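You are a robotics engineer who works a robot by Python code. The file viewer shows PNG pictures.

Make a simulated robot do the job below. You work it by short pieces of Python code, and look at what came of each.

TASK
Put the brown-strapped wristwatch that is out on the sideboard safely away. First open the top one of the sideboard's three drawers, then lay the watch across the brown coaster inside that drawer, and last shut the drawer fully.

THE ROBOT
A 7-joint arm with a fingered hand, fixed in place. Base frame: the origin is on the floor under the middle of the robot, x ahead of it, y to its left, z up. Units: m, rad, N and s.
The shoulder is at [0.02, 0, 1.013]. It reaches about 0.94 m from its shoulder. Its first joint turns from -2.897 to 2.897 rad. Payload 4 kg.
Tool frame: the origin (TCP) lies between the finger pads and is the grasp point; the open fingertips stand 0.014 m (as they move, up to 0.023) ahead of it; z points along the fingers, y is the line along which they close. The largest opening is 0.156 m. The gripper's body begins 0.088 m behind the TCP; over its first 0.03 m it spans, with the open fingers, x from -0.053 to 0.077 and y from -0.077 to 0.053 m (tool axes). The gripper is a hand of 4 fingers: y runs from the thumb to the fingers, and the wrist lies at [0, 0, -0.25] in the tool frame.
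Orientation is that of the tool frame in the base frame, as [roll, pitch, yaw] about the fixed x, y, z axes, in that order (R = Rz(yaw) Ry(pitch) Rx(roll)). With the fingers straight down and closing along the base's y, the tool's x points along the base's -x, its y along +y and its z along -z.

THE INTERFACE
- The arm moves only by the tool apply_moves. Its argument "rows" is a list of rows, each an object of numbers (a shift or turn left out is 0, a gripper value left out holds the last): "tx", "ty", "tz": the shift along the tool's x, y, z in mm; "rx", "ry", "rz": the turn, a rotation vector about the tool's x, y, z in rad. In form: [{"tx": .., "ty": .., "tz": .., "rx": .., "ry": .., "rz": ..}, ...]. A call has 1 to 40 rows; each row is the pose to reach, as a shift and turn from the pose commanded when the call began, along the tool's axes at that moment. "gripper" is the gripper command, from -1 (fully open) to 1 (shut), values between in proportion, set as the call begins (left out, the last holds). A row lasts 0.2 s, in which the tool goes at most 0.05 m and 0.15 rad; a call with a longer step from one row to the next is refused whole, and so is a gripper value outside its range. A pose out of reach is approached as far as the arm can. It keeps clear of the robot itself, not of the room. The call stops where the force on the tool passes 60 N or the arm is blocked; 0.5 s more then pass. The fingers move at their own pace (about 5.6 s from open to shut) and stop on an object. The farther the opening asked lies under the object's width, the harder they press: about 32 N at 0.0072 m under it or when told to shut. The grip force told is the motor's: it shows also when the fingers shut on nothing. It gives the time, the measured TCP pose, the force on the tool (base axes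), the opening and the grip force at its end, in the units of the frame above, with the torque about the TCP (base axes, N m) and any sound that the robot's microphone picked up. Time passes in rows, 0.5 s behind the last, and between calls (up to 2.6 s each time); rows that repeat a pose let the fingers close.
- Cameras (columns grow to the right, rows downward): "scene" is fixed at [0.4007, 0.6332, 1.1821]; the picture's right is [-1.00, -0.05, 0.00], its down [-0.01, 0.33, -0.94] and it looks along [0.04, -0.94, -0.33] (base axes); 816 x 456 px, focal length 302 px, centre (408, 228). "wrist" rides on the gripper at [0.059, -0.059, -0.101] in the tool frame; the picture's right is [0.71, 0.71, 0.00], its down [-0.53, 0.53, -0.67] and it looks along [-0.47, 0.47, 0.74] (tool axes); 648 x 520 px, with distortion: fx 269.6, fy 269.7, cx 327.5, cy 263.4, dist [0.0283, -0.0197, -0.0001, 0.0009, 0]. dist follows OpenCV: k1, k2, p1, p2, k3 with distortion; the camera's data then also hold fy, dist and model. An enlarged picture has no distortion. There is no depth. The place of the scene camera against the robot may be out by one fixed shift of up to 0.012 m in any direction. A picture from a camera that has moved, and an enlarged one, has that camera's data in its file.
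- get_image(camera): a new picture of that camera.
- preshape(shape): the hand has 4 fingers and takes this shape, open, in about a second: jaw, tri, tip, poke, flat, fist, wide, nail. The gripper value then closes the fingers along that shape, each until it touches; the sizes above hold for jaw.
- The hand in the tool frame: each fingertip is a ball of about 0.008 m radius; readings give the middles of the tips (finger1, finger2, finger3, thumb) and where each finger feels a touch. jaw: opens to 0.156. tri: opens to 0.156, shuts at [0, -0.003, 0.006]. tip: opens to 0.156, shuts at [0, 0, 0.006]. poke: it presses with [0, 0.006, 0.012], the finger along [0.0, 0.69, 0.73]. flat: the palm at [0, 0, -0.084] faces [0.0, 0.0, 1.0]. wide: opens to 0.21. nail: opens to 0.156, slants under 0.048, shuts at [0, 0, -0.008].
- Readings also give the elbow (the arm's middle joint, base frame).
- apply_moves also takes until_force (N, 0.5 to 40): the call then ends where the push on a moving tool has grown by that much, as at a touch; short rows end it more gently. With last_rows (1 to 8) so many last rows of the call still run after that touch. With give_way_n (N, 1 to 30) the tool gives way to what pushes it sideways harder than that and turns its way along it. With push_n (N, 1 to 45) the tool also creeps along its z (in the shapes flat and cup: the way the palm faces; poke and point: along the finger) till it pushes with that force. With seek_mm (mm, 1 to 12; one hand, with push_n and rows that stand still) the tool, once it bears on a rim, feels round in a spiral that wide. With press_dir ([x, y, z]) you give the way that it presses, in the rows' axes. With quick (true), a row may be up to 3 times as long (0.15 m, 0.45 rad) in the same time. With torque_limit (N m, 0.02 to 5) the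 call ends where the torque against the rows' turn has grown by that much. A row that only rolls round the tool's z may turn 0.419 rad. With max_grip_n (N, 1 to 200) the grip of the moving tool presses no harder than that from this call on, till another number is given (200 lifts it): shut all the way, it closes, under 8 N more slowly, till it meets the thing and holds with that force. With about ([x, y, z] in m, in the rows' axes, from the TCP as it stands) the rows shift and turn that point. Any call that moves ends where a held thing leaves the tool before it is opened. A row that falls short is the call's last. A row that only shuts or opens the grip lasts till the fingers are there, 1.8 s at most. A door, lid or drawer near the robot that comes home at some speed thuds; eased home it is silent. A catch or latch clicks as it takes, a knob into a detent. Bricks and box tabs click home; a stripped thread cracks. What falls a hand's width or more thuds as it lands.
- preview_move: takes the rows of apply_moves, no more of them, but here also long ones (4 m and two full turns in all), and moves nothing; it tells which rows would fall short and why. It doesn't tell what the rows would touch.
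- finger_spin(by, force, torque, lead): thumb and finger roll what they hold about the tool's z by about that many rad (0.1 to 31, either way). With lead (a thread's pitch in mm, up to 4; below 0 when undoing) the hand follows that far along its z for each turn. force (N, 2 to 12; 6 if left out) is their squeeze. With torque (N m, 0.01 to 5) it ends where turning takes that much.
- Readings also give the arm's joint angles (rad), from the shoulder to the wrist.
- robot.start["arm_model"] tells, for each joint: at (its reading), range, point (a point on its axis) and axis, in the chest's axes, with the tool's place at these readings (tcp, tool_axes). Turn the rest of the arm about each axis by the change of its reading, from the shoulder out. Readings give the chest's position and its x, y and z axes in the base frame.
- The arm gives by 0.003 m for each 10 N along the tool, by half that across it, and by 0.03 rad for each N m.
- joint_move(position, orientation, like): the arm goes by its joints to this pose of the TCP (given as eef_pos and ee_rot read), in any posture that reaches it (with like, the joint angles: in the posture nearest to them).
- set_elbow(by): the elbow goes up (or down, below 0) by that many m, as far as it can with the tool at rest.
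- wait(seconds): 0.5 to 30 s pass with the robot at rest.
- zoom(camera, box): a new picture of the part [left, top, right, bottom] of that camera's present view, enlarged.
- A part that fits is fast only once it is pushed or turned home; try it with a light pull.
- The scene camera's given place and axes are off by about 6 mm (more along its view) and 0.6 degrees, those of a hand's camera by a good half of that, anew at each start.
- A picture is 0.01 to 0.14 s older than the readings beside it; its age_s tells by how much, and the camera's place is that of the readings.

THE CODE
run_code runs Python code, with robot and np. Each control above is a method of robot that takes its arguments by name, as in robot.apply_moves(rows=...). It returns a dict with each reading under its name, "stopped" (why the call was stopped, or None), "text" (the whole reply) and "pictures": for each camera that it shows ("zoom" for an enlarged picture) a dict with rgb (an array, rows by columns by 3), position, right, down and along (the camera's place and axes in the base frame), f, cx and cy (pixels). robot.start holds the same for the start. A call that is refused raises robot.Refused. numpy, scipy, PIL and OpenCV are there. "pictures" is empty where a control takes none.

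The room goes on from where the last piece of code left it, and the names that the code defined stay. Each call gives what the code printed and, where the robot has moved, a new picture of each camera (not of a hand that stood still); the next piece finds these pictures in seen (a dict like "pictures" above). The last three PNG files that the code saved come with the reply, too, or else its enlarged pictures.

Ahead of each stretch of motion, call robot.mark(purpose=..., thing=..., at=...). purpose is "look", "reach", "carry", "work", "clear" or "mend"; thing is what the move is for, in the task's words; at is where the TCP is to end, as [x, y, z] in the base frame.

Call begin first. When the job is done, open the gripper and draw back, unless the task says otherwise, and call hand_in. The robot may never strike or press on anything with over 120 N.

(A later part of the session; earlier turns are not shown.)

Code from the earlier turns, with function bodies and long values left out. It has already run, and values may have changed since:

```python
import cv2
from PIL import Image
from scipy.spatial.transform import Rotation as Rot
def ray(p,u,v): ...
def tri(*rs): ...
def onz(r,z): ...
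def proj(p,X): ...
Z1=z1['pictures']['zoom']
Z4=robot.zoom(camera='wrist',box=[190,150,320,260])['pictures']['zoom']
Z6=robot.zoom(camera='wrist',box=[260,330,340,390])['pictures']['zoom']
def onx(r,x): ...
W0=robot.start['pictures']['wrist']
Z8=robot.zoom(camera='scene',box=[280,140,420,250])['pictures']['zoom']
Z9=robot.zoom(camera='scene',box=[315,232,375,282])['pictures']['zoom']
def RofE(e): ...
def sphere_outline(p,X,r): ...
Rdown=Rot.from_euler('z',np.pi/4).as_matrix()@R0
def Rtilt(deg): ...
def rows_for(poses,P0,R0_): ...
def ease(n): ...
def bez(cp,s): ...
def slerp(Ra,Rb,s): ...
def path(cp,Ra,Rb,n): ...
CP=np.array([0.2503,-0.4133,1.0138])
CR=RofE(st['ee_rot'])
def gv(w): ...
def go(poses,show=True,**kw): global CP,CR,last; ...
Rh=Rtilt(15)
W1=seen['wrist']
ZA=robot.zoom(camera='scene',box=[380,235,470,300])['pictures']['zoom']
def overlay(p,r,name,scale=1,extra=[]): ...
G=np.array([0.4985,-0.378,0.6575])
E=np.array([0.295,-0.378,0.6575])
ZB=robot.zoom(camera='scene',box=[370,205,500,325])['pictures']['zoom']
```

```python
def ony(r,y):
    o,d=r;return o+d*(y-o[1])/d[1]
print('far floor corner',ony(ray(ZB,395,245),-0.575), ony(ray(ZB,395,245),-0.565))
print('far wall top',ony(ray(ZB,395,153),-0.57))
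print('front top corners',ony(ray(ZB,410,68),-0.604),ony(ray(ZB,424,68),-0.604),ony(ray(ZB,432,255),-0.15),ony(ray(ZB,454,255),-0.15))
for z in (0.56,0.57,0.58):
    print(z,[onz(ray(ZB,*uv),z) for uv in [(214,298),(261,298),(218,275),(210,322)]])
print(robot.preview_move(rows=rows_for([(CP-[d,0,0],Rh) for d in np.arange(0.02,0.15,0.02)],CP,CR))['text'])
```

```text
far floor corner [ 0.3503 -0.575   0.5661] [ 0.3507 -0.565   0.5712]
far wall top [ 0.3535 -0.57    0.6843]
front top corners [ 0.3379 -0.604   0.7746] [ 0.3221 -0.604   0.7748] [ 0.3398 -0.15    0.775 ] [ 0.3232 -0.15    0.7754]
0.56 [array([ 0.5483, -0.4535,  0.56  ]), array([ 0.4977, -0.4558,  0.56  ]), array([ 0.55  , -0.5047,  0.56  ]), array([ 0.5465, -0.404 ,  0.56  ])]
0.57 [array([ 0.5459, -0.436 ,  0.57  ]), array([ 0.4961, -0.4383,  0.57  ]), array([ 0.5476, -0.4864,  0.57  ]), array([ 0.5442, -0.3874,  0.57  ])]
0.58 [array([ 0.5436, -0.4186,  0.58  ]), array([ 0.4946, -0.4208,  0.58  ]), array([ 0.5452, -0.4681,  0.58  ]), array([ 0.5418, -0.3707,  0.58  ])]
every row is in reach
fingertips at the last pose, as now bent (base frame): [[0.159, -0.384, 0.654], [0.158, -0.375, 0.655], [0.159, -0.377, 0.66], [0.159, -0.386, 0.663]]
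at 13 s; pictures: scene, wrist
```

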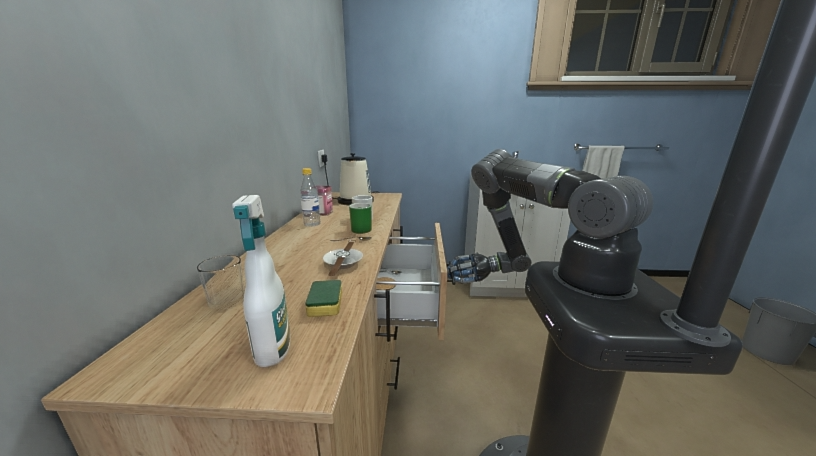

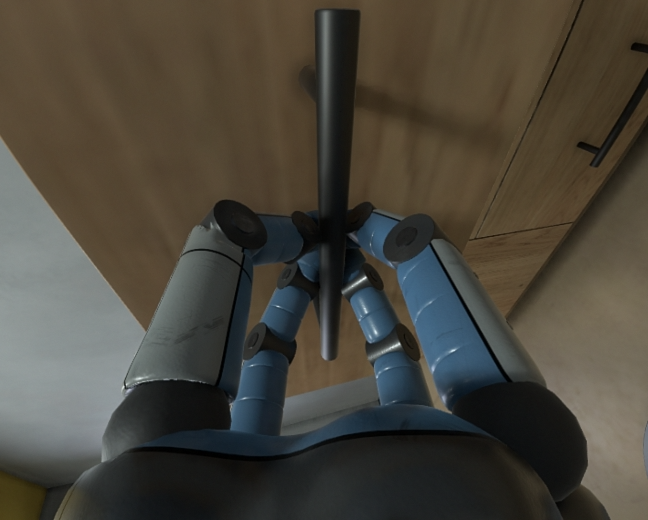

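```python
E=np.array([0.170,-0.3785,0.6575])
robot.mark(purpose='work',thing='top drawer (pull open)',at=E.tolist())
r=go([(CP+(E-CP)*s,Rh) for s in np.arange(1,26)/25],until_force=12)
ZB=robot.zoom(camera='scene',box=[370,205,500,325])['pictures']['zoom']
```

```text
clock: 18.0
eef_pos: [0.1976, -0.3794, 0.6564]
ee_rot: [-1.923, 0.747, -1.809]
wrist_force: [2.9, -1.0, 0.2]
moment: [-0.07, 0.02, 0.01]
gripper_width: 0.0093
gripper_force: 31.8
shape: jaw
fingertips: [[0.0051, -0.0011, 0.005], [-0.0024, 0.0047, 0.0035], [-0.0051, -0.0008, 0.0042], [-0.0005, -0.01, 0.0027]]
joint angles: [1.244, 1.372, -0.48, 1.813, -1.358, -1.778, -2.283]
elbow: [0.1096, -0.3158, 1.045]
joints allow a turn about the tool's z of: [5.236, -0.698]
chest position: [0.0, -0.0006, 1.0122]
chest axes: [[1.0, -0.0001, -0.0001], [0.0001, 1.0, 0.0], [0.0001, 0.0, 1.0]]
stopped in row 24: the force on the tool changed by as much as was asked; the commanded pose now lies on the row's line, as far along as the tool got
cmd [ 0.1976 -0.3794  0.6564] err [0. 0. 0.] [0. 0. 0.]
at 18 s; pictures: scene, wrist, 028_zoom.png
```

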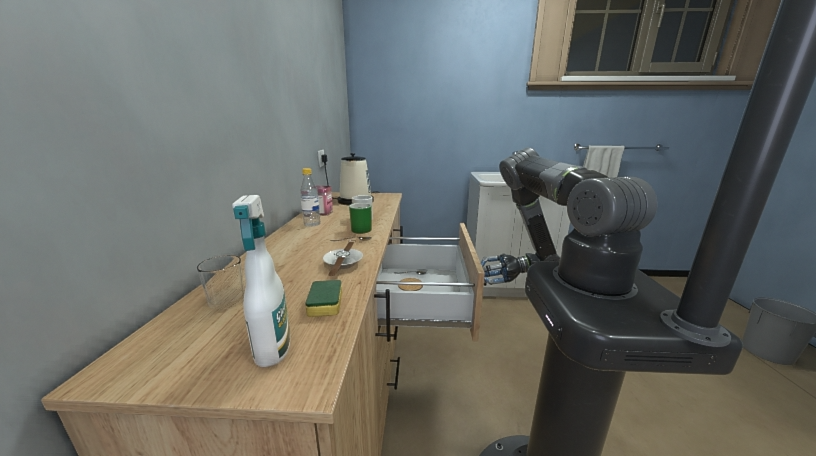

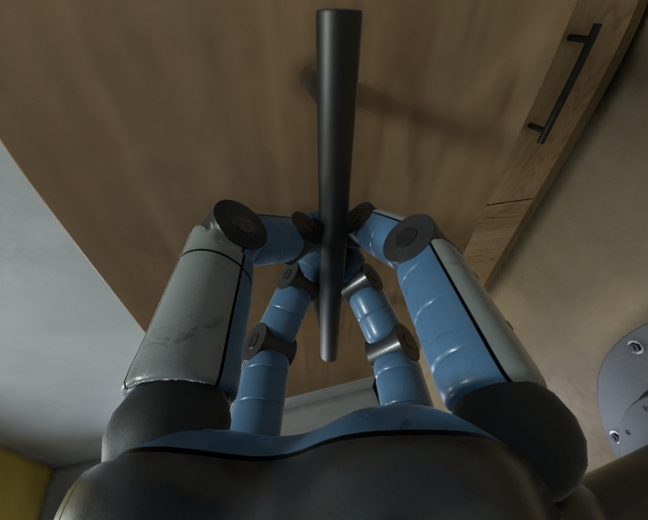

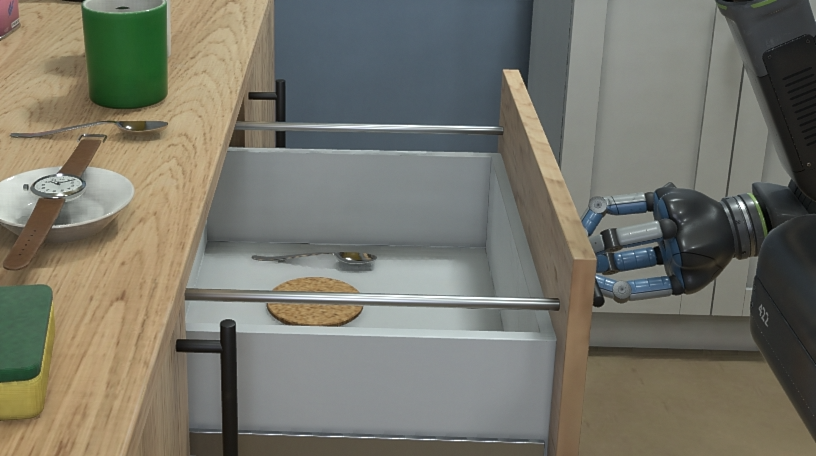

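```python
CP=np.array([0.1976,-0.3784,0.6575]);CR=Rh
ZC=robot.zoom(camera='scene',box=[375,255,450,300])['pictures']['zoom']
for z in (0.565,0.575):
    print(z,'coaster',[onz(ray(ZB,*uv),z+0.005) for uv in [(266,301),(363,301),(315,277),(315,324)]])
    print(z,'spoon',[onz(ray(ZB,*uv),z+dz) for uv,dz in [((252,258),0.002),((377,257),0.008),((356,264),0.003),((335,252),0.012)]])
    print(z,'corners',[onz(ray(ZB,*uv),z) for uv in [(207,241),(486,247)]])
```

```text
0.565 coaster [array([ 0.4903, -0.4322,  0.57  ]), array([ 0.388 , -0.4368,  0.57  ]), array([ 0.4406, -0.4867,  0.57  ]), array([ 0.4369, -0.3883,  0.57  ])]
0.565 spoon [array([ 0.5142, -0.5335,  0.567 ]), array([ 0.372 , -0.5309,  0.573 ]), array([ 0.3957, -0.5225,  0.568 ]), array([ 0.4196, -0.5332,  0.577 ])]
0.565 corners [array([ 0.5714, -0.5774,  0.565 ]), array([ 0.2443, -0.5768,  0.565 ])]
0.575 coaster [array([ 0.4889, -0.4148,  0.58  ]), array([ 0.3882, -0.4194,  0.58  ]), array([ 0.4399, -0.4684,  0.58  ]), array([ 0.4363, -0.3716,  0.58  ])]
0.575 spoon [array([ 0.5124, -0.5145,  0.577 ]), array([ 0.3725, -0.5118,  0.583 ]), array([ 0.3958, -0.5037,  0.578 ]), array([ 0.4193, -0.5139,  0.587 ])]
0.575 corners [array([ 0.5687, -0.5578,  0.575 ]), array([ 0.2468, -0.5572,  0.575 ])]
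at 18 s; pictures: 030_zoom.png
```

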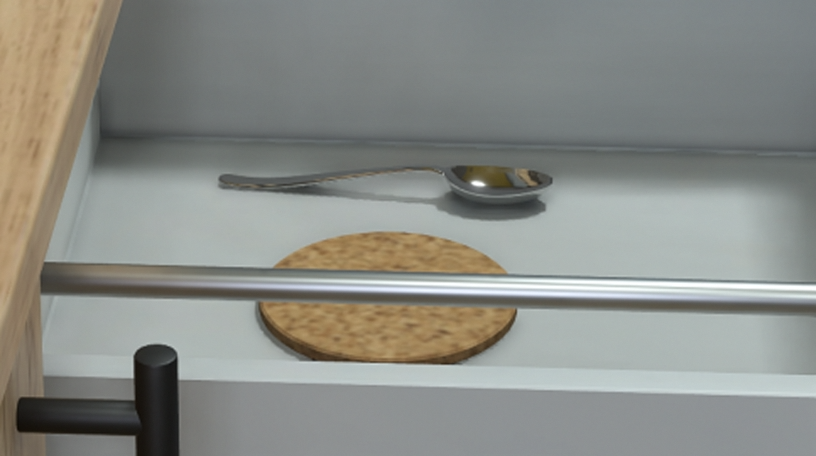

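```python
def smooth(s,a,b):
    t=np.clip((s-a)/(b-a),0,1);return t*t*(3-2*t)
def arcpath(cp,n,Rf,e=None):
    ss=np.linspace(0,1,400);pts=np.array([bez(cp,s) for s in ss]);L=np.r_[0,np.cumsum(np.linalg.norm(np.diff(pts,axis=0),axis=1))]
    out=[]
    for u in (ease(n) if e is None else e):
        s=np.interp(u*L[-1],L,ss);out.append((bez(cp,s),Rf(u)))
    return out
def steps(ps):
    a=[(CP,CR)]+ps
    return max(np.linalg.norm(p[0]-q[0]) for p,q in zip(a[:-1],a[1:])),max(Rot.from_matrix(p[1].T@q[1]).magnitude() for p,q in zip(a[:-1],a[1:]))
A=np.array([0.27,-0.37,0.885]);RA=Rtilt(75)
p1=arcpath([CP,[0.115,-0.378,0.672],[0.13,-0.378,0.74],[0.13,-0.378,0.86],A],17,lambda u:slerp(Rh,RA,np.clip((u-0.08)/0.92,0,1)))
for p,r_ in p1: print(p,np.degrees(np.arcsin(-r_[2,2])).round(1))
print(steps(p1))
Wp=np.array([0.617,-0.139,0.895])
p2=arcpath([A,[0.38,-0.31,0.94],[0.58,-0.15,0.97],Wp],15,lambda u:slerp(RA,Rdown,u))
print(robot.preview_move(rows=rows_for(p1+p2+[(Wp-[0,0,0.06],Rdown)],CP,CR))['text'])
```

```text
[ 0.1949 -0.3784  0.658 ] 15.0
[ 0.1868 -0.3783  0.6599] 15.0
[ 0.1741 -0.3783  0.6644] 15.0
[ 0.1588 -0.3782  0.6742] 18.3
[ 0.1454 -0.3781  0.6919] 22.7
[ 0.1381 -0.3779  0.7165] 27.9
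[ 0.1376 -0.3777  0.7446] 33.5
[ 0.143  -0.3773  0.7738] 39.4
[ 0.1537 -0.3766  0.802 ] 45.4
[ 0.1693 -0.3757  0.8273] 51.3
[ 0.1885 -0.3746  0.8479] 56.9
[ 0.2092 -0.3735  0.863 ] 62.0
[ 0.2291 -0.3723  0.8731] 66.5
[ 0.2462 -0.3714  0.8793] 70.1
[ 0.2592 -0.3706  0.8828] 72.8
[ 0.2673 -0.3702  0.8845] 74.4
[ 0.27  -0.37   0.885] 75.0
(np.float64(0.030206523188812485), 0.10502521748140986)
every row is in reach
fingertips at the last pose, as now bent (base frame): [[0.611, -0.144, 0.829], [0.612, -0.135, 0.83], [0.618, -0.136, 0.83], [0.621, -0.146, 0.831]]
at 18 s; pictures: scene, wrist
```

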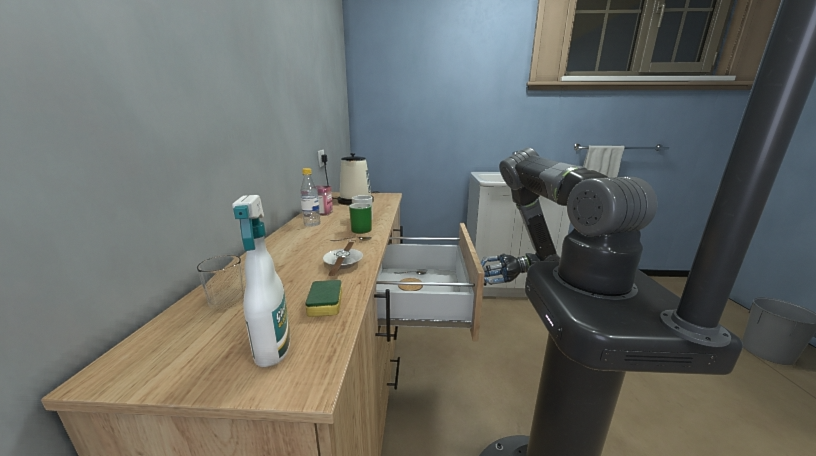

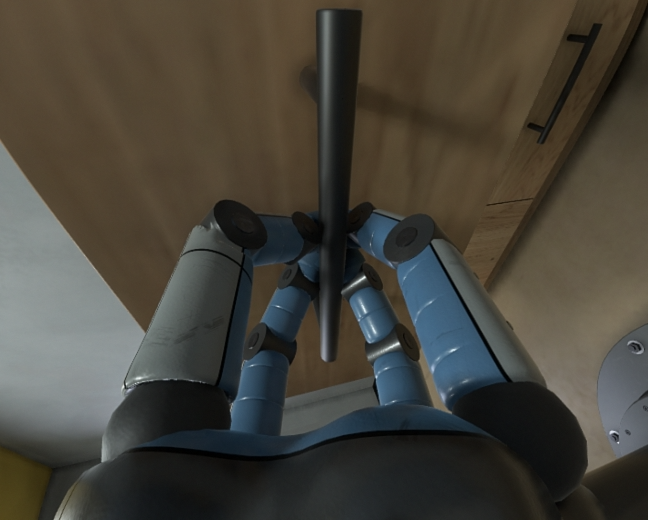

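```python
robot.mark(purpose='clear',thing='handle of the top drawer',at=A.tolist())
r=go([(CP,Rh)],gripper=gv(0.058))
if r['gripper_width']>0.04:
    r=go(p1)
```

```text
clock: 20.3
eef_pos: [0.1975, -0.3785, 0.6571]
ee_rot: [-1.922, 0.749, -1.812]
wrist_force: [0.1, -0.5, 0.7]
mean force: [0.28, 0.09, 0.01]
moment: [0.01, 0.01, -0.01]
gripper_width: 0.0615
gripper_force: 0.0
shape: jaw
fingertips: [[0.0373, 0.0004, 0.0059], [0.0006, 0.0382, 0.0065], [-0.0375, -0.0006, 0.0054], [0.0002, -0.0385, 0.0059]]
joint angles: [1.243, 1.372, -0.478, 1.815, -1.356, -1.778, -2.281]
elbow: [0.109, -0.3126, 1.0426]
joints allow a turn about the tool's z of: [5.236, -0.698]
chest position: [0.0, -0.0006, 1.0122]
chest axes: [[1.0, 0.0, 0.0], [0.0, 1.0, 0.0], [0.0, 0.0, 1.0]]
cmd [ 0.1976 -0.3784  0.6575] err [-0.0001 -0.0001 -0.0004] [-0.0048 -0.0071  0.0045]
clock: 24.2
eef_pos: [0.2662, -0.3722, 0.8843]
ee_rot: [-2.952, 0.181, -2.341]
wrist_force: [0.6, 0.4, -1.1]
moment: [0.0, 0.04, 0.01]
gripper_width: 0.0605
gripper_force: 0.0
shape: jaw
fingertips: [[0.0367, -0.0002, 0.006], [0.0003, 0.0377, 0.0069], [-0.0376, 0.0002, 0.0065], [-0.0004, -0.0372, 0.0055]]
joint angles: [0.005, 0.607, -1.34, 2.03, -2.166, -1.11, -1.021]
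elbow: [0.215, -0.0362, 1.2766]
joints allow a turn about the tool's z of: [4.189, -2.269]
chest position: [0.0, -0.0006, 1.0122]
chest axes: [[1.0, 0.0, 0.0], [0.0, 1.0, 0.0], [0.0, 0.0, 1.0]]
cmd [ 0.27  -0.37   0.885] err [-0.0038 -0.0022 -0.0007] [-0.0038  0.0005 -0.0026]
at 24 s; pictures: scene, wrist
```

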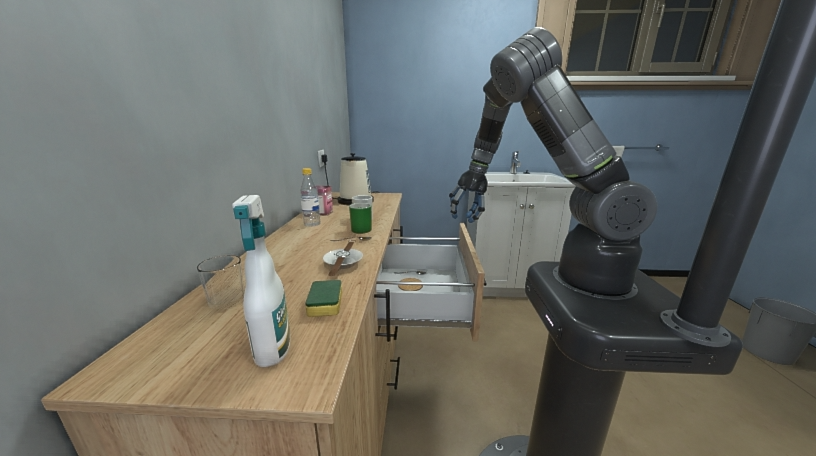

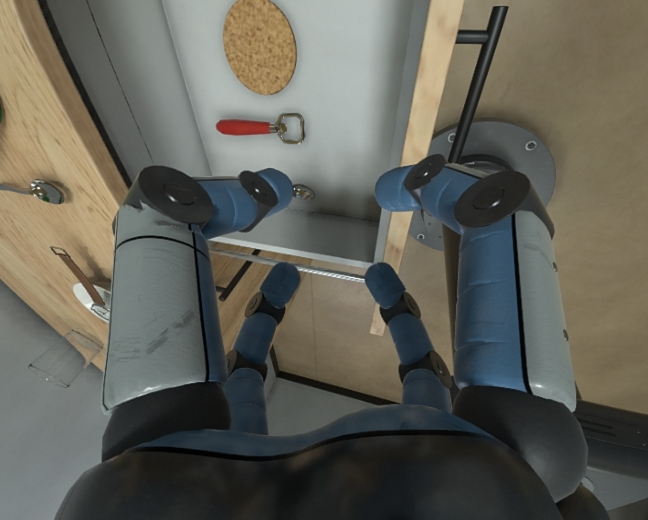

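```python
W2=seen['wrist'];S2=seen['scene'];r2=last
ZD=robot.zoom(camera='wrist',box=[150,0,340,155])['pictures']['zoom']
def ortho(p,z,x0,x1,y0,y1,res=0.0005):
    xs=np.arange(x1,x0,-res);ys=np.arange(y1,y0,-res)
    X,Y=np.meshgrid(xs,ys,indexing='ij');Pw=np.stack([X,Y,np.full_like(X,z)],-1)-p['position']
    a=Pw@p['along'];x=Pw@p['right']/a;y=Pw@p['down']/a
    if p.get('dist') is not None:
        k1,k2,p1_,p2_,k3=p['dist'];r2_=x*x+y*y;s=1+k1*r2_+k2*r2_**2
        x,y=x*s+2*p1_*x*y+p2_*(r2_+2*x*x),y*s+p1_*(r2_+2*y*y)+2*p2_*x*y
    u=(p['cx']+p['f']*x).astype(np.float32);v=(p['cy']+p.get('fy',p['f'])*y).astype(np.float32)
    return cv2.remap(p['rgb'],u,v,cv2.INTER_CUBIC)
def grid(im,x0,x1,y0,y1,res=0.0005,step=0.05):
    im=im.copy()
    for x in np.arange(np.ceil(x0/step)*step,x1,step):
        v=int(round((x1-x)/res));cv2.line(im,(0,v),(im.shape[1],v),(0,255,255),1);cv2.putText(im,'%.2f'%x,(2,v-2),0,0.45,(255,255,0),1)
    for y in np.arange(np.ceil(y0/step)*step,y1,step):
        u=int(round((y1-y)/res));cv2.line(im,(u,0),(u,im.shape[0]),(0,255,255),1);cv2.putText(im,'%.2f'%y,(u+2,12),0,0.45,(255,255,0),1)
    return im
box=(0.22,0.62,-0.60,-0.20)
a=grid(ortho(W2,0.57,*box),*box);b=grid(ortho(ZC,0.57,*box),*box)
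Image.fromarray(np.hstack([a,b])).save('a.png')
Image.fromarray(ZD['rgb']).save('b.png')
```

```text
at 24 s; pictures: a.png, b.png
```

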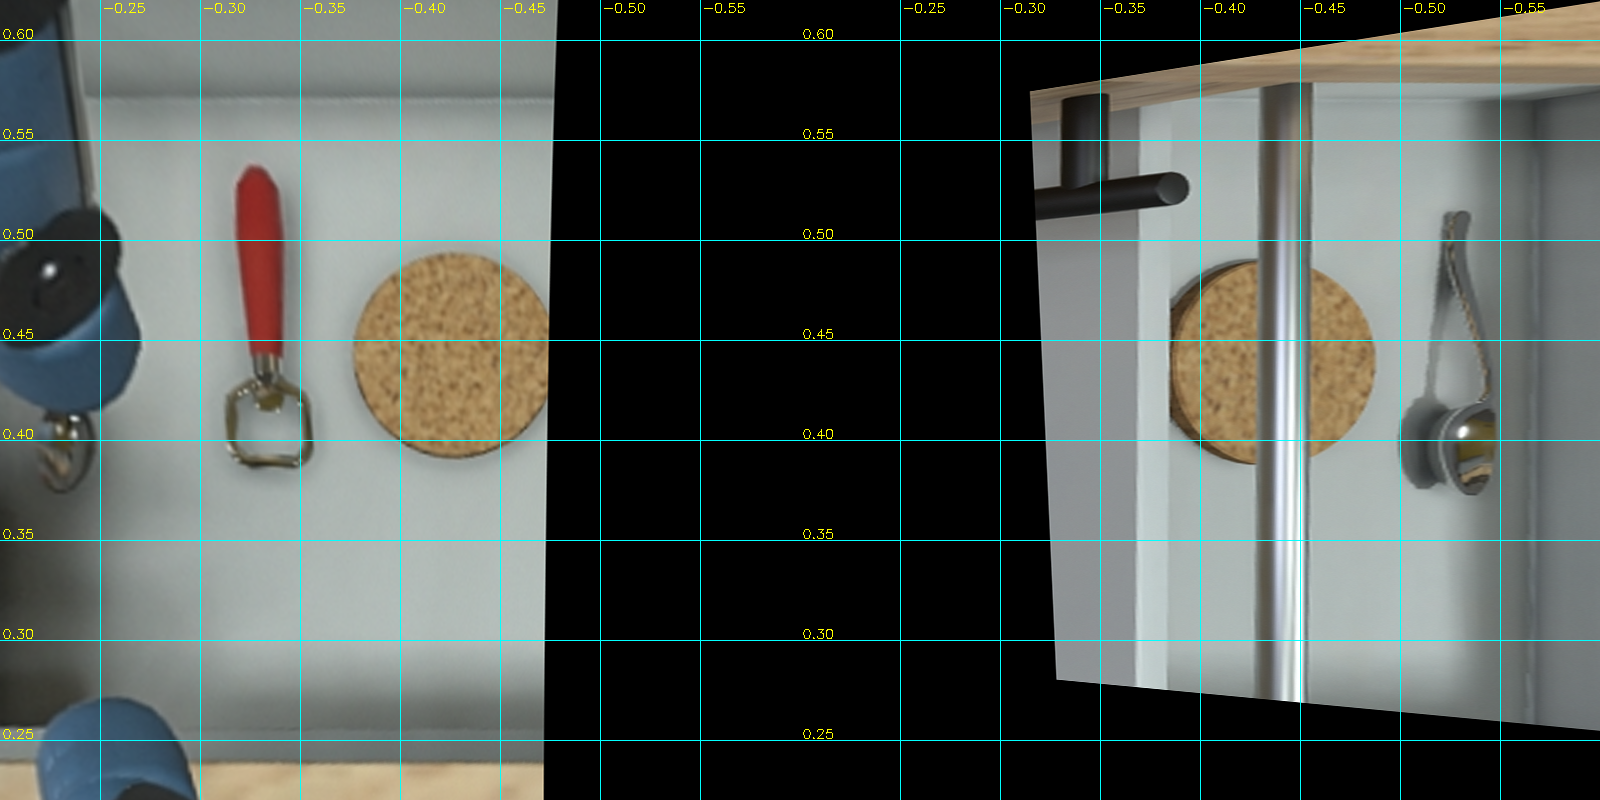

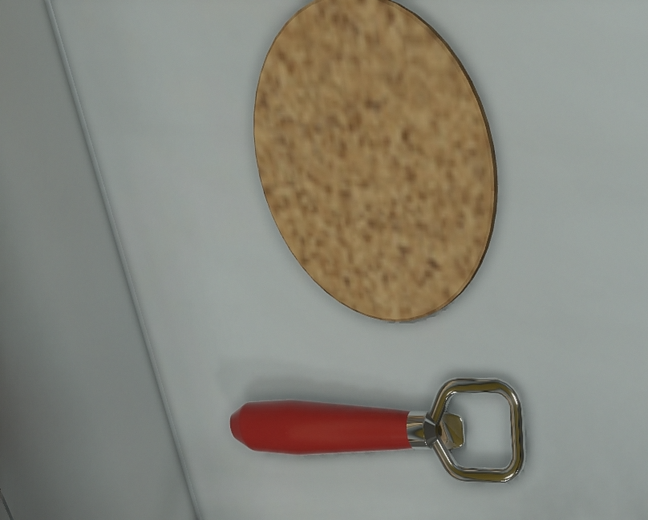

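```python
Wp=np.array([0.617,-0.139,0.885])
p2=arcpath([CP,[0.38,-0.31,0.93],[0.59,-0.15,0.95],Wp],15,lambda u:slerp(RA,Rdown,u))
print(steps(p2))
robot.mark(purpose='reach',thing='brown-strapped wristwatch',at=[0.617,-0.139,0.834])
r=go(p2)
W3=robot.get_image(camera='wrist')['pictures']['wrist']
ZE=robot.zoom(camera='scene',box=[300,220,390,280])['pictures']['zoom']
ZF=robot.zoom(camera='wrist',box=[250,100,410,230])['pictures']['zoom']
r3=last
overlay(ZE,last,'a.png',1.5);Image.fromarray(ZF['rgb']).save('b.png')
```

```text
(np.float64(0.045266338117483845), 0.027365487691057577)
clock: 27.8
eef_pos: [0.6122, -0.1392, 0.8838]
ee_rot: [-3.138, -0.001, -2.356]
wrist_force: [0.0, 0.2, 0.7]
moment: [-0.02, -0.03, -0.01]
gripper_width: 0.0605
gripper_force: 0.1
shape: jaw
fingertips: [[0.0367, -0.0002, 0.006], [0.0003, 0.0377, 0.0069], [-0.0376, 0.0002, 0.0065], [-0.0004, -0.0372, 0.0055]]
joint angles: [-0.346, 1.094, -1.201, 1.145, -2.161, -1.464, 0.108]
elbow: [0.3109, 0.0664, 1.1505]
joints allow a turn about the tool's z of: [2.967, -3.316]
chest position: [0.0, -0.0006, 1.0122]
chest axes: [[1.0, 0.0, 0.0], [0.0, 1.0, 0.0], [0.0, 0.0, 1.0]]
cmd [ 0.617 -0.139  0.885] err [-0.0048 -0.0002 -0.0012] [-0.0032 -0.0018  0.0002]
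at 28 s; pictures: scene, wrist, a.png, b.png
```

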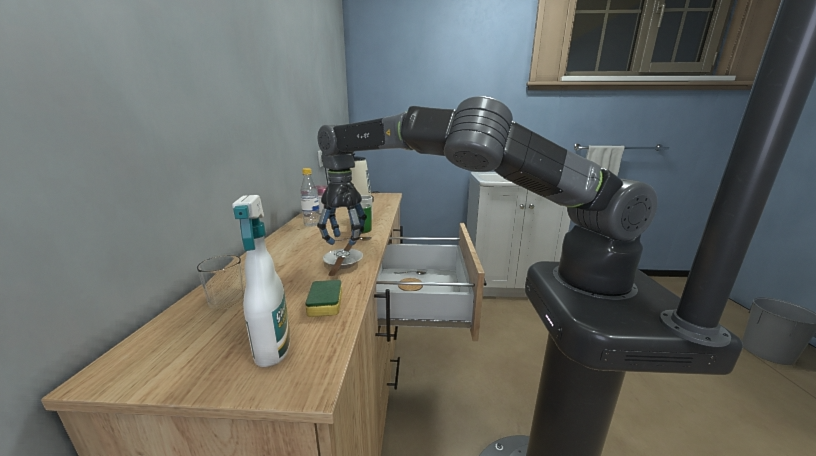

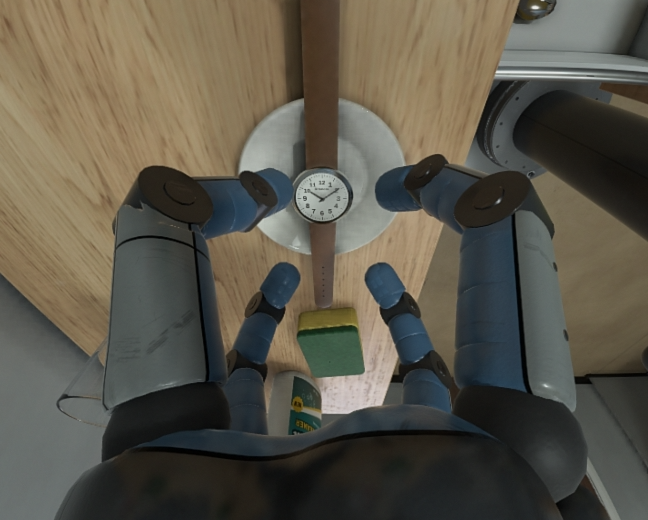

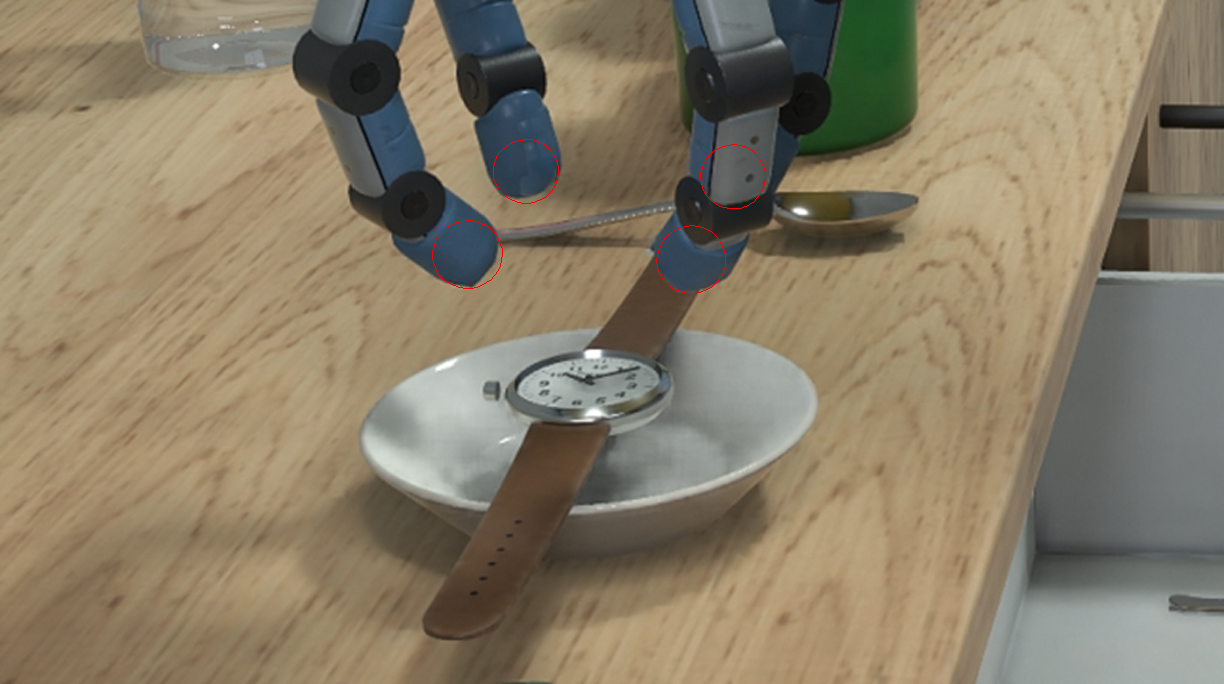

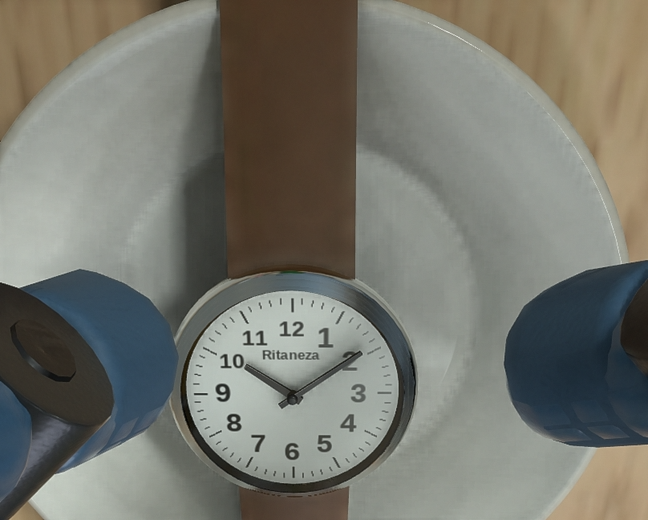

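```python
print(ZF['position'],W3['position'],seen['wrist']['position'])
Rm=RofE(r3['ee_rot']);print('cam in tool',Rm.T@(ZF['position']-np.array(r3['eef_pos'])))
def corr(p,dr=-0.0027,dd=0.0):
    q=dict(p);q['position']=p['position']+dr*p['right']+dd*p['down'];return q
for dd in (0,0.0015):
    F=corr(ZF,dd=dd);Wc=corr(W3,dd=dd)
    print('centre',tri(ray(F,293,398),ray(Z9,390,194)))
    print('tip',tri(ray(Wc,324,308),ray(Z9,281,400)))
    print('strap root +y, +x',tri(ray(F,240,489),ray(Z9,342,230)))
    print('strap root +y, -x',tri(ray(F,349,488),ray(Z9,406,232)))
    print('w/ first wrist view',tri(ray(F,293,398),ray(corr(Z6,dd=dd),308,284)))
    for uv in [(171,390),(417,385),(293,271),(293,495)]: print('case',onz(ray(F,*uv),0.829))
    for uv in [(218,0),(358,0),(228,278),(355,278)]: print('strap',onz(ray(F,*uv),0.825))
ZG=robot.zoom(camera='wrist',box=[220,150,440,326])['pictures']['zoom']
overlay(corr(ZG,dd=0.0015),last,'a.png',2)
ZH=robot.zoom(camera='scene',box=[325,243,365,268])['pictures']['zoom']
Image.fromarray(ZH['rgb']).save('b.png')
```

```text
[ 0.6131 -0.2205  0.9841] [ 0.6131 -0.2205  0.9841] [ 0.6131 -0.2205  0.9841]
cam in tool [ 0.057  -0.0585 -0.1   ]
centre (array([ 0.6192, -0.1389,  0.8336]), [8.42739832368891e-05, 8.427398323682473e-05])
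tip (array([ 0.6198, -0.0225,  0.8244]), [0.0007504696803767131, 0.0007504696803764918])
strap root +y, +x (array([ 0.6288, -0.1199,  0.8298]), [0.0006155636049065441, 0.0006155636049063901])
strap root +y, -x (array([ 0.61  , -0.1201,  0.8295]), [4.4535877970759394e-05, 4.453587797061586e-05])
w/ first wrist view (array([ 0.6192, -0.1363,  0.8285]), [4.830066649023127e-05, 4.830066649024062e-05])
case [ 0.6383 -0.1379  0.829 ]
case [ 0.5998 -0.1388  0.829 ]
case [ 0.6189 -0.1569  0.829 ]
case [ 0.6194 -0.1184  0.829 ]
strap [ 0.6281 -0.1905  0.825 ]
strap [ 0.6103 -0.1905  0.825 ]
strap [ 0.6288 -0.1542  0.825 ]
strap [ 0.6097 -0.1542  0.825 ]
centre (array([ 0.619 , -0.1376,  0.8341]), [0.00010225647251259027, 0.0001022564725127087])
tip (array([ 0.6196, -0.0211,  0.8252]), [0.0005243698319104033, 0.0005243698319103946])
strap root +y, +x (array([ 0.6287, -0.1186,  0.8305]), [0.00040426131937881495, 0.00040426131937884097])
strap root +y, -x (array([ 0.6098, -0.1188,  0.8302]), [0.00022017205695296964, 0.0002201720569528842])
w/ first wrist view (array([ 0.6193, -0.1357,  0.8301]), [0.0003254539898985708, 0.00032545398989847197])
case [ 0.6385 -0.1362  0.829 ]
case [ 0.5996 -0.1371  0.829 ]
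case [ 0.6189 -0.1554  0.829 ]
case [ 0.6194 -0.1166  0.829 ]
strap [ 0.6282 -0.1892  0.825 ]
strap [ 0.6102 -0.1892  0.825 ]
strap [ 0.6288 -0.1527  0.825 ]
strap [ 0.6097 -0.1527  0.825 ]
at 28 s; pictures: a.png, b.png
```

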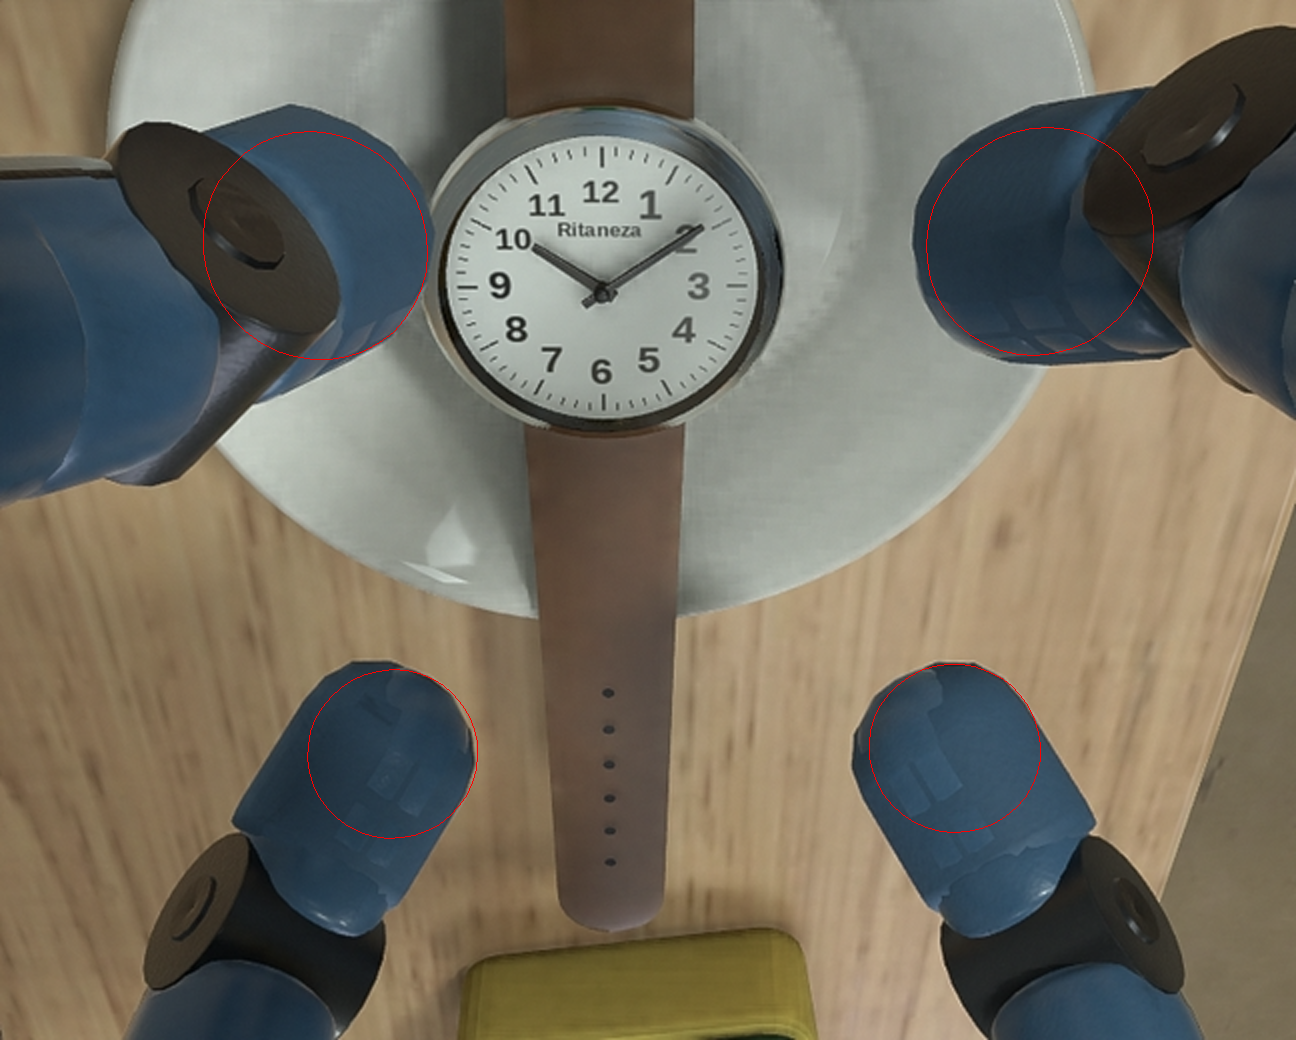

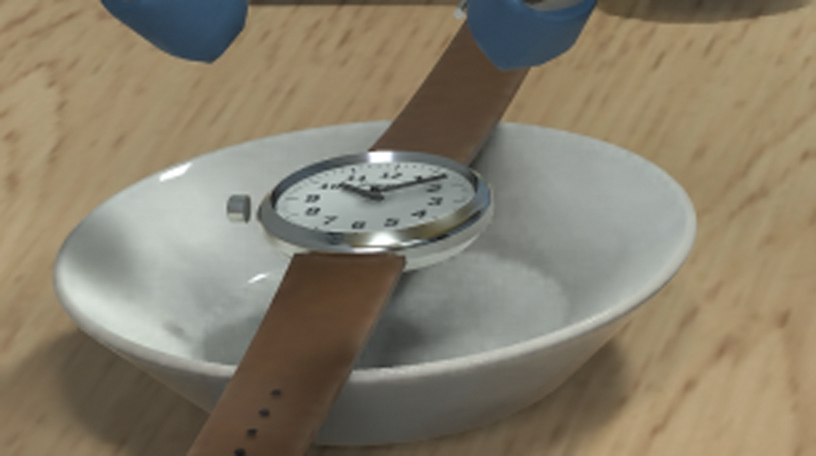

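```python
CP=np.array([0.6130,-0.1386,0.8834])  # re-anchor on the measured pose
Gw=np.array([0.6188,-0.1378,0.8345])
r=go(path([CP,Gw+[0,0,0.025],Gw],CR,CR,7),gripper=gv(0.053))
ZH=robot.zoom(camera='scene',box=[315,230,375,275])['pictures']['zoom']
ZG=robot.zoom(camera='wrist',box=[220,150,440,326])['pictures']['zoom']
```

```text
clock: 29.5
eef_pos: [0.6198, -0.1385, 0.8345]
ee_rot: [-3.138, -0.001, -2.356]
wrist_force: [-0.2, 0.8, 0.3]
moment: [0.03, -0.02, -0.02]
gripper_width: 0.0524
gripper_force: 0.1
shape: jaw
fingertips: [[0.0337, -0.0003, 0.0059], [0.0005, 0.0347, 0.0074], [-0.034, 0.0, 0.0061], [0.0007, -0.0343, 0.0063]]
joint angles: [-0.332, 1.159, -1.157, 1.155, -2.124, -1.391, 0.099]
elbow: [0.3177, 0.0661, 1.1293]
joints allow a turn about the tool's z of: [2.967, -3.316]
chest position: [0.0, -0.0006, 1.0122]
chest axes: [[1.0, 0.0, 0.0], [0.0, 1.0, 0.0], [0.0, 0.0, 1.0]]
cmd [ 0.6188 -0.1378  0.8345] err [ 0.001  -0.0007  0.    ] [-0.0032 -0.0018  0.0002]
at 30 s; pictures: scene, wrist, 045_zoom.png, 046_zoom.png
```

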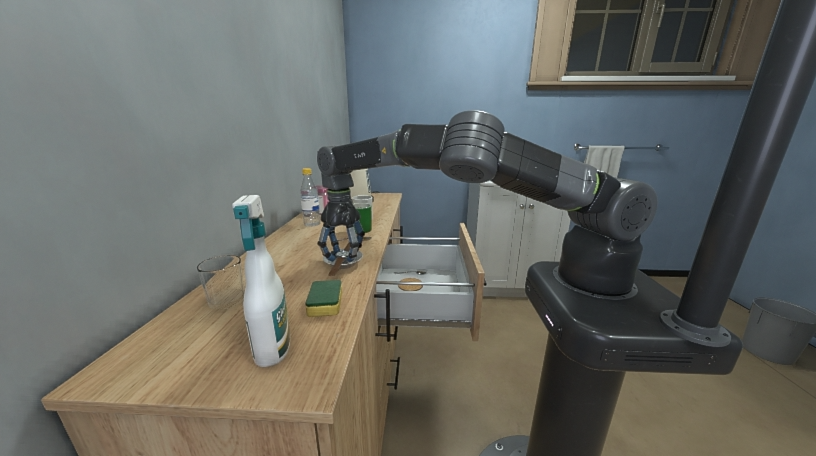

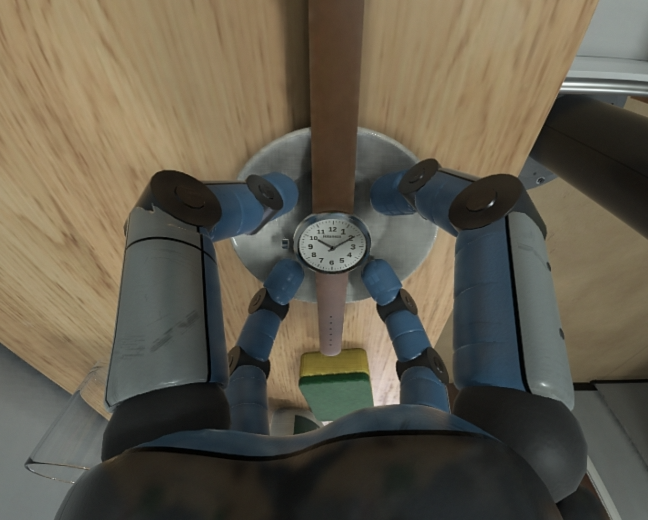

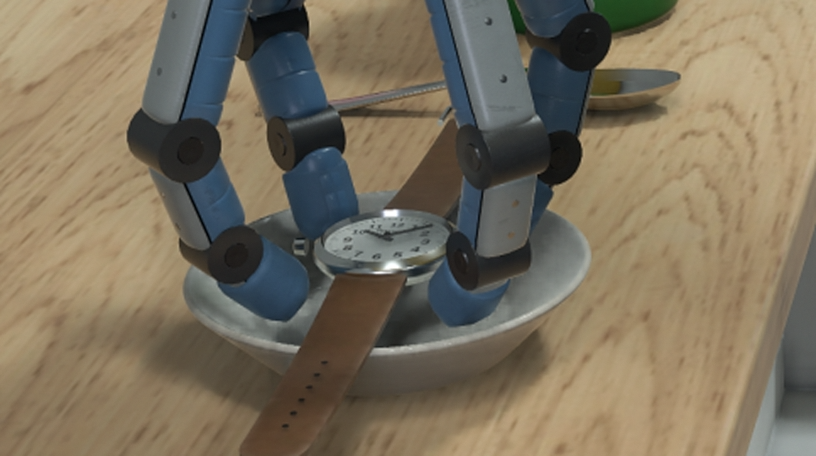

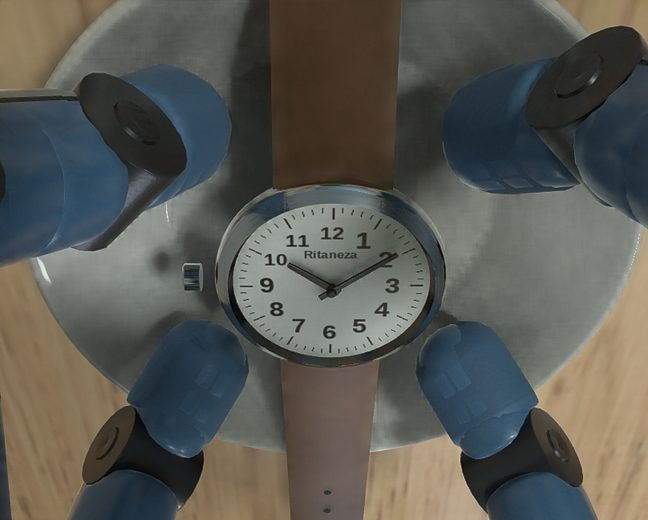

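```python
Gc=corr(ZG,dd=0.001)
print(tri(ray(Gc,331,292),ray(Z9,390,194)),tri(ray(Gc,331,292),ray(corr(ZF,dd=0.001),293,398)))
r=go([(CP,CR)],gripper=1.0,max_grip_n=12)
ZH=robot.zoom(camera='scene',box=[315,230,375,275])['pictures']['zoom']
ZG2=robot.zoom(camera='wrist',box=[220,150,440,326])['pictures']['zoom']
```

```text
(array([ 0.6197, -0.1389,  0.8336]), [0.0004260050242358898, 0.00042600502423601426]) (array([ 0.6196, -0.1355,  0.8294]), [0.00041194119030315836, 0.0004119411903030417])
clock: 31.4
eef_pos: [0.62, -0.1386, 0.8343]
ee_rot: [-3.137, -0.001, -2.356]
wrist_force: [0.1, 0.0, -0.3]
mean force: [0.01, 0.02, 0.09]
moment: [-0.02, 0.03, 0.02]
gripper_width: 0.0249
gripper_force: 9.9
shape: jaw
fingertips: [[0.0115, -0.0003, 0.0009], [-0.0002, 0.0091, 0.0016], [-0.0099, 0.0, 0.0007], [-0.0001, -0.0128, 0.002]]
touch: [[0.028, -0.0064, -0.0183], [-0.006, 0.0277, -0.0194], -, [0.0012, -0.0134, -0.0101]]
joint angles: [-0.332, 1.159, -1.157, 1.155, -2.124, -1.389, 0.099]
elbow: [0.3177, 0.0661, 1.1293]
joints allow a turn about the tool's z of: [2.967, -3.316]
chest position: [0.0, -0.0006, 1.0122]
chest axes: [[1.0, 0.0, 0.0], [0.0, 1.0, 0.0], [0.0, 0.0, 1.0]]
cmd [ 0.6188 -0.1378  0.8345] err [ 0.0012 -0.0008 -0.0002] [-0.004  -0.0025  0.0002]
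at 31 s; pictures: scene, wrist, 049_zoom.png, 050_zoom.png
```

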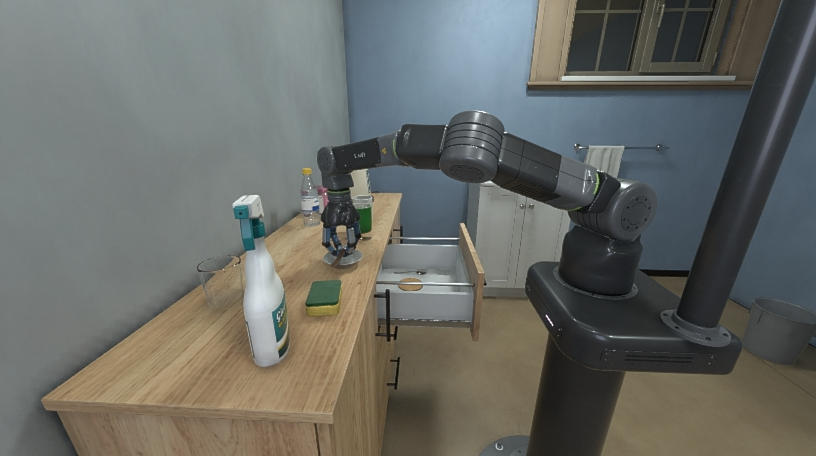

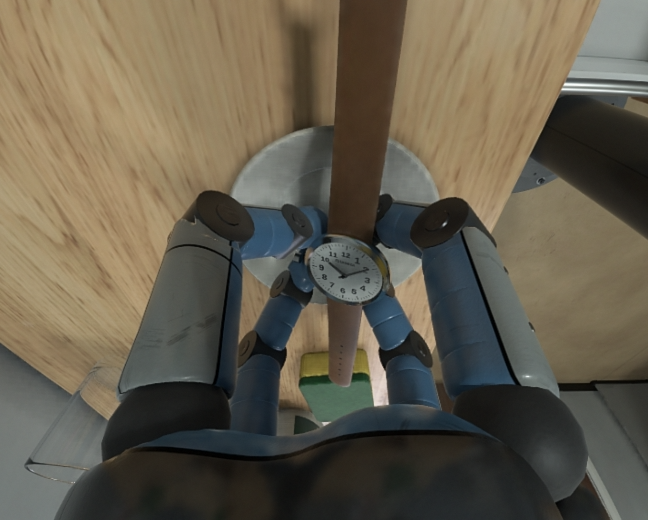

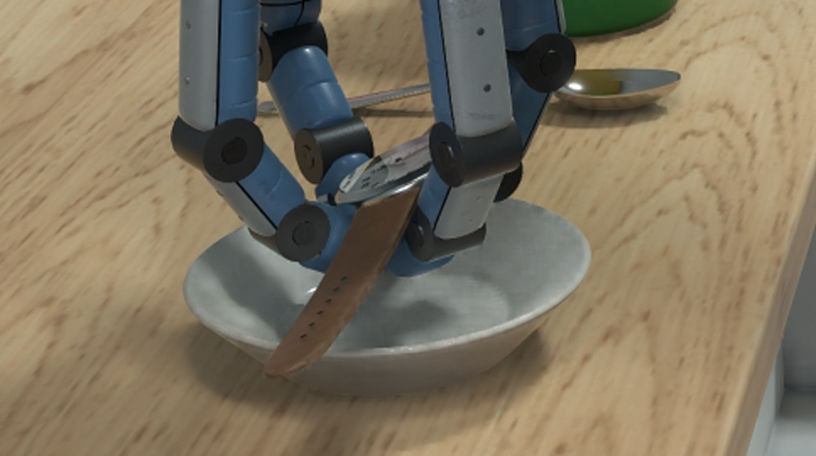

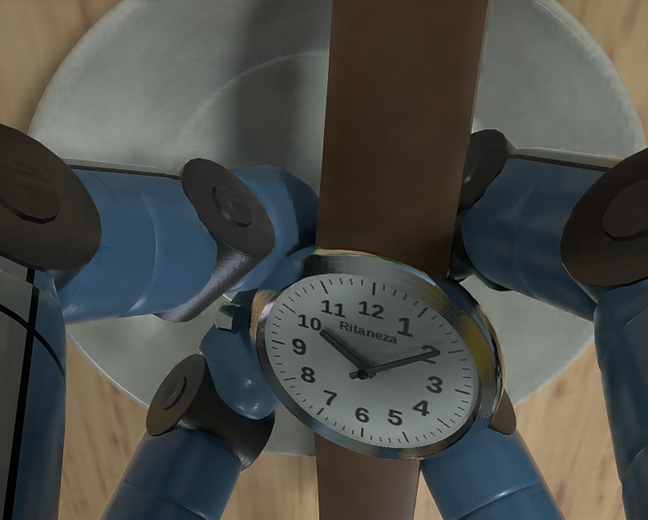

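```python
g=robot.get_image(camera='wrist');W4=g['pictures']['wrist'];print(g['text'])
ZH=robot.zoom(camera='scene',box=[312,225,378,275])['pictures']['zoom']
ZG3=robot.zoom(camera='wrist',box=[220,190,460,400])['pictures']['zoom']
```

```text
taken
at 31 s; pictures: 053_zoom.png, 054_zoom.png
```

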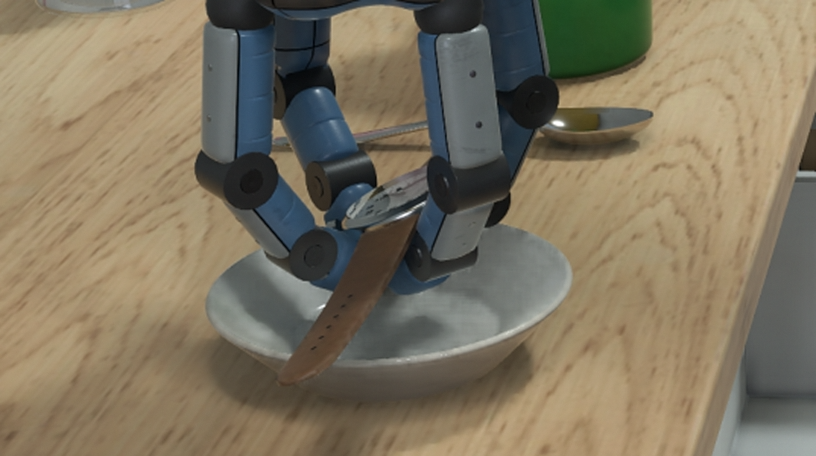

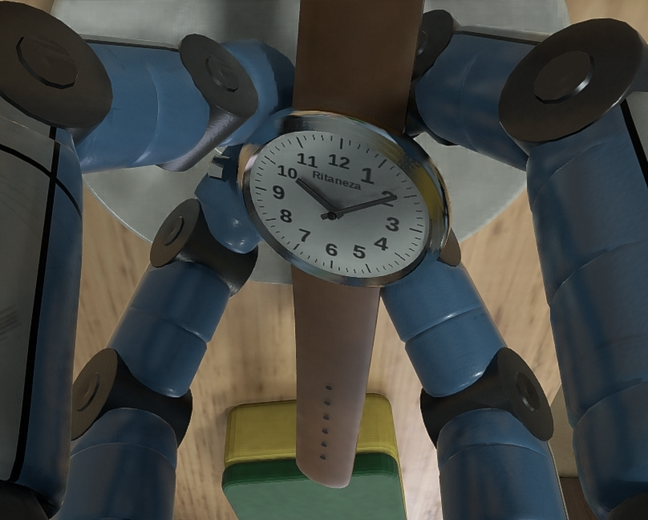

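```python
Gc=corr(ZG3,dd=0.001)
print('tip',tri(ray(Gc,325,486),ray(ZH,288,382)))
print('root+x',tri(ray(Gc,292,266),ray(ZH,367,230)))
print('root-x',tri(ray(Gc,380,288),ray(ZH,419,216)))
print('hole1',tri(ray(Gc,329,387),ray(ZH,350,297)))
print('hole6',tri(ray(Gc,324,456),ray(ZH,315,348)))
print('centre',onz(ray(Gc,332,215),0.855))
Wc=corr(W4,dd=0.001)
for z in (0.845,0.85,0.855): print('strap -y',onz(ray(Wc,373,0),z))
print('green mug', [onz(ray(Z8,*uv),0.80) for uv in [(455,386),(413,374),(497,374)]], ony(ray(Z8,451,281),-0.385))
print('white mug',[onz(ray(W0,*uv),0.895) for uv in [(0,283),(72,311),(35,280),(40,318)]])
print('buckle',onz(ray(Z9,472,78),0.826))
```

```text
tip (array([ 0.6148, -0.0225,  0.8489]), [0.0017826633892958597, 0.0017826633892957544])
root+x (array([ 0.622 , -0.1228,  0.85  ]), [0.000879275192118736, 0.0008792751921189708])
root-x (array([ 0.6054, -0.1222,  0.8551]), [0.0007197462272839036, 0.0007197462272838062])
hole1 (array([ 0.6141, -0.0773,  0.8489]), [0.00018502713862501532, 0.00018502713862527428])
hole6 (array([ 0.6145, -0.043 ,  0.8493]), [0.0004366965229199674, 0.000436696522919903])
centre [ 0.616  -0.1413  0.855 ]
strap -y [ 0.6117 -0.2252  0.845 ]
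strap -y [ 0.6123 -0.225   0.85  ]
strap -y [ 0.6129 -0.2248  0.855 ]
green mug [array([ 0.6181, -0.395 ,  0.8   ]), array([ 0.6621, -0.4245,  0.8   ]), array([ 0.586, -0.428,  0.8  ])] [ 0.6145 -0.385   0.8988]
white mug [array([ 0.6243, -0.5826,  0.895 ]), array([ 0.6212, -0.5069,  0.895 ]), array([ 0.5869, -0.5526,  0.895 ]), array([ 0.6696, -0.5338,  0.895 ])]
buckle [ 0.62   -0.2554  0.826 ]
at 31 s; pictures: none, as the robot has not moved
```

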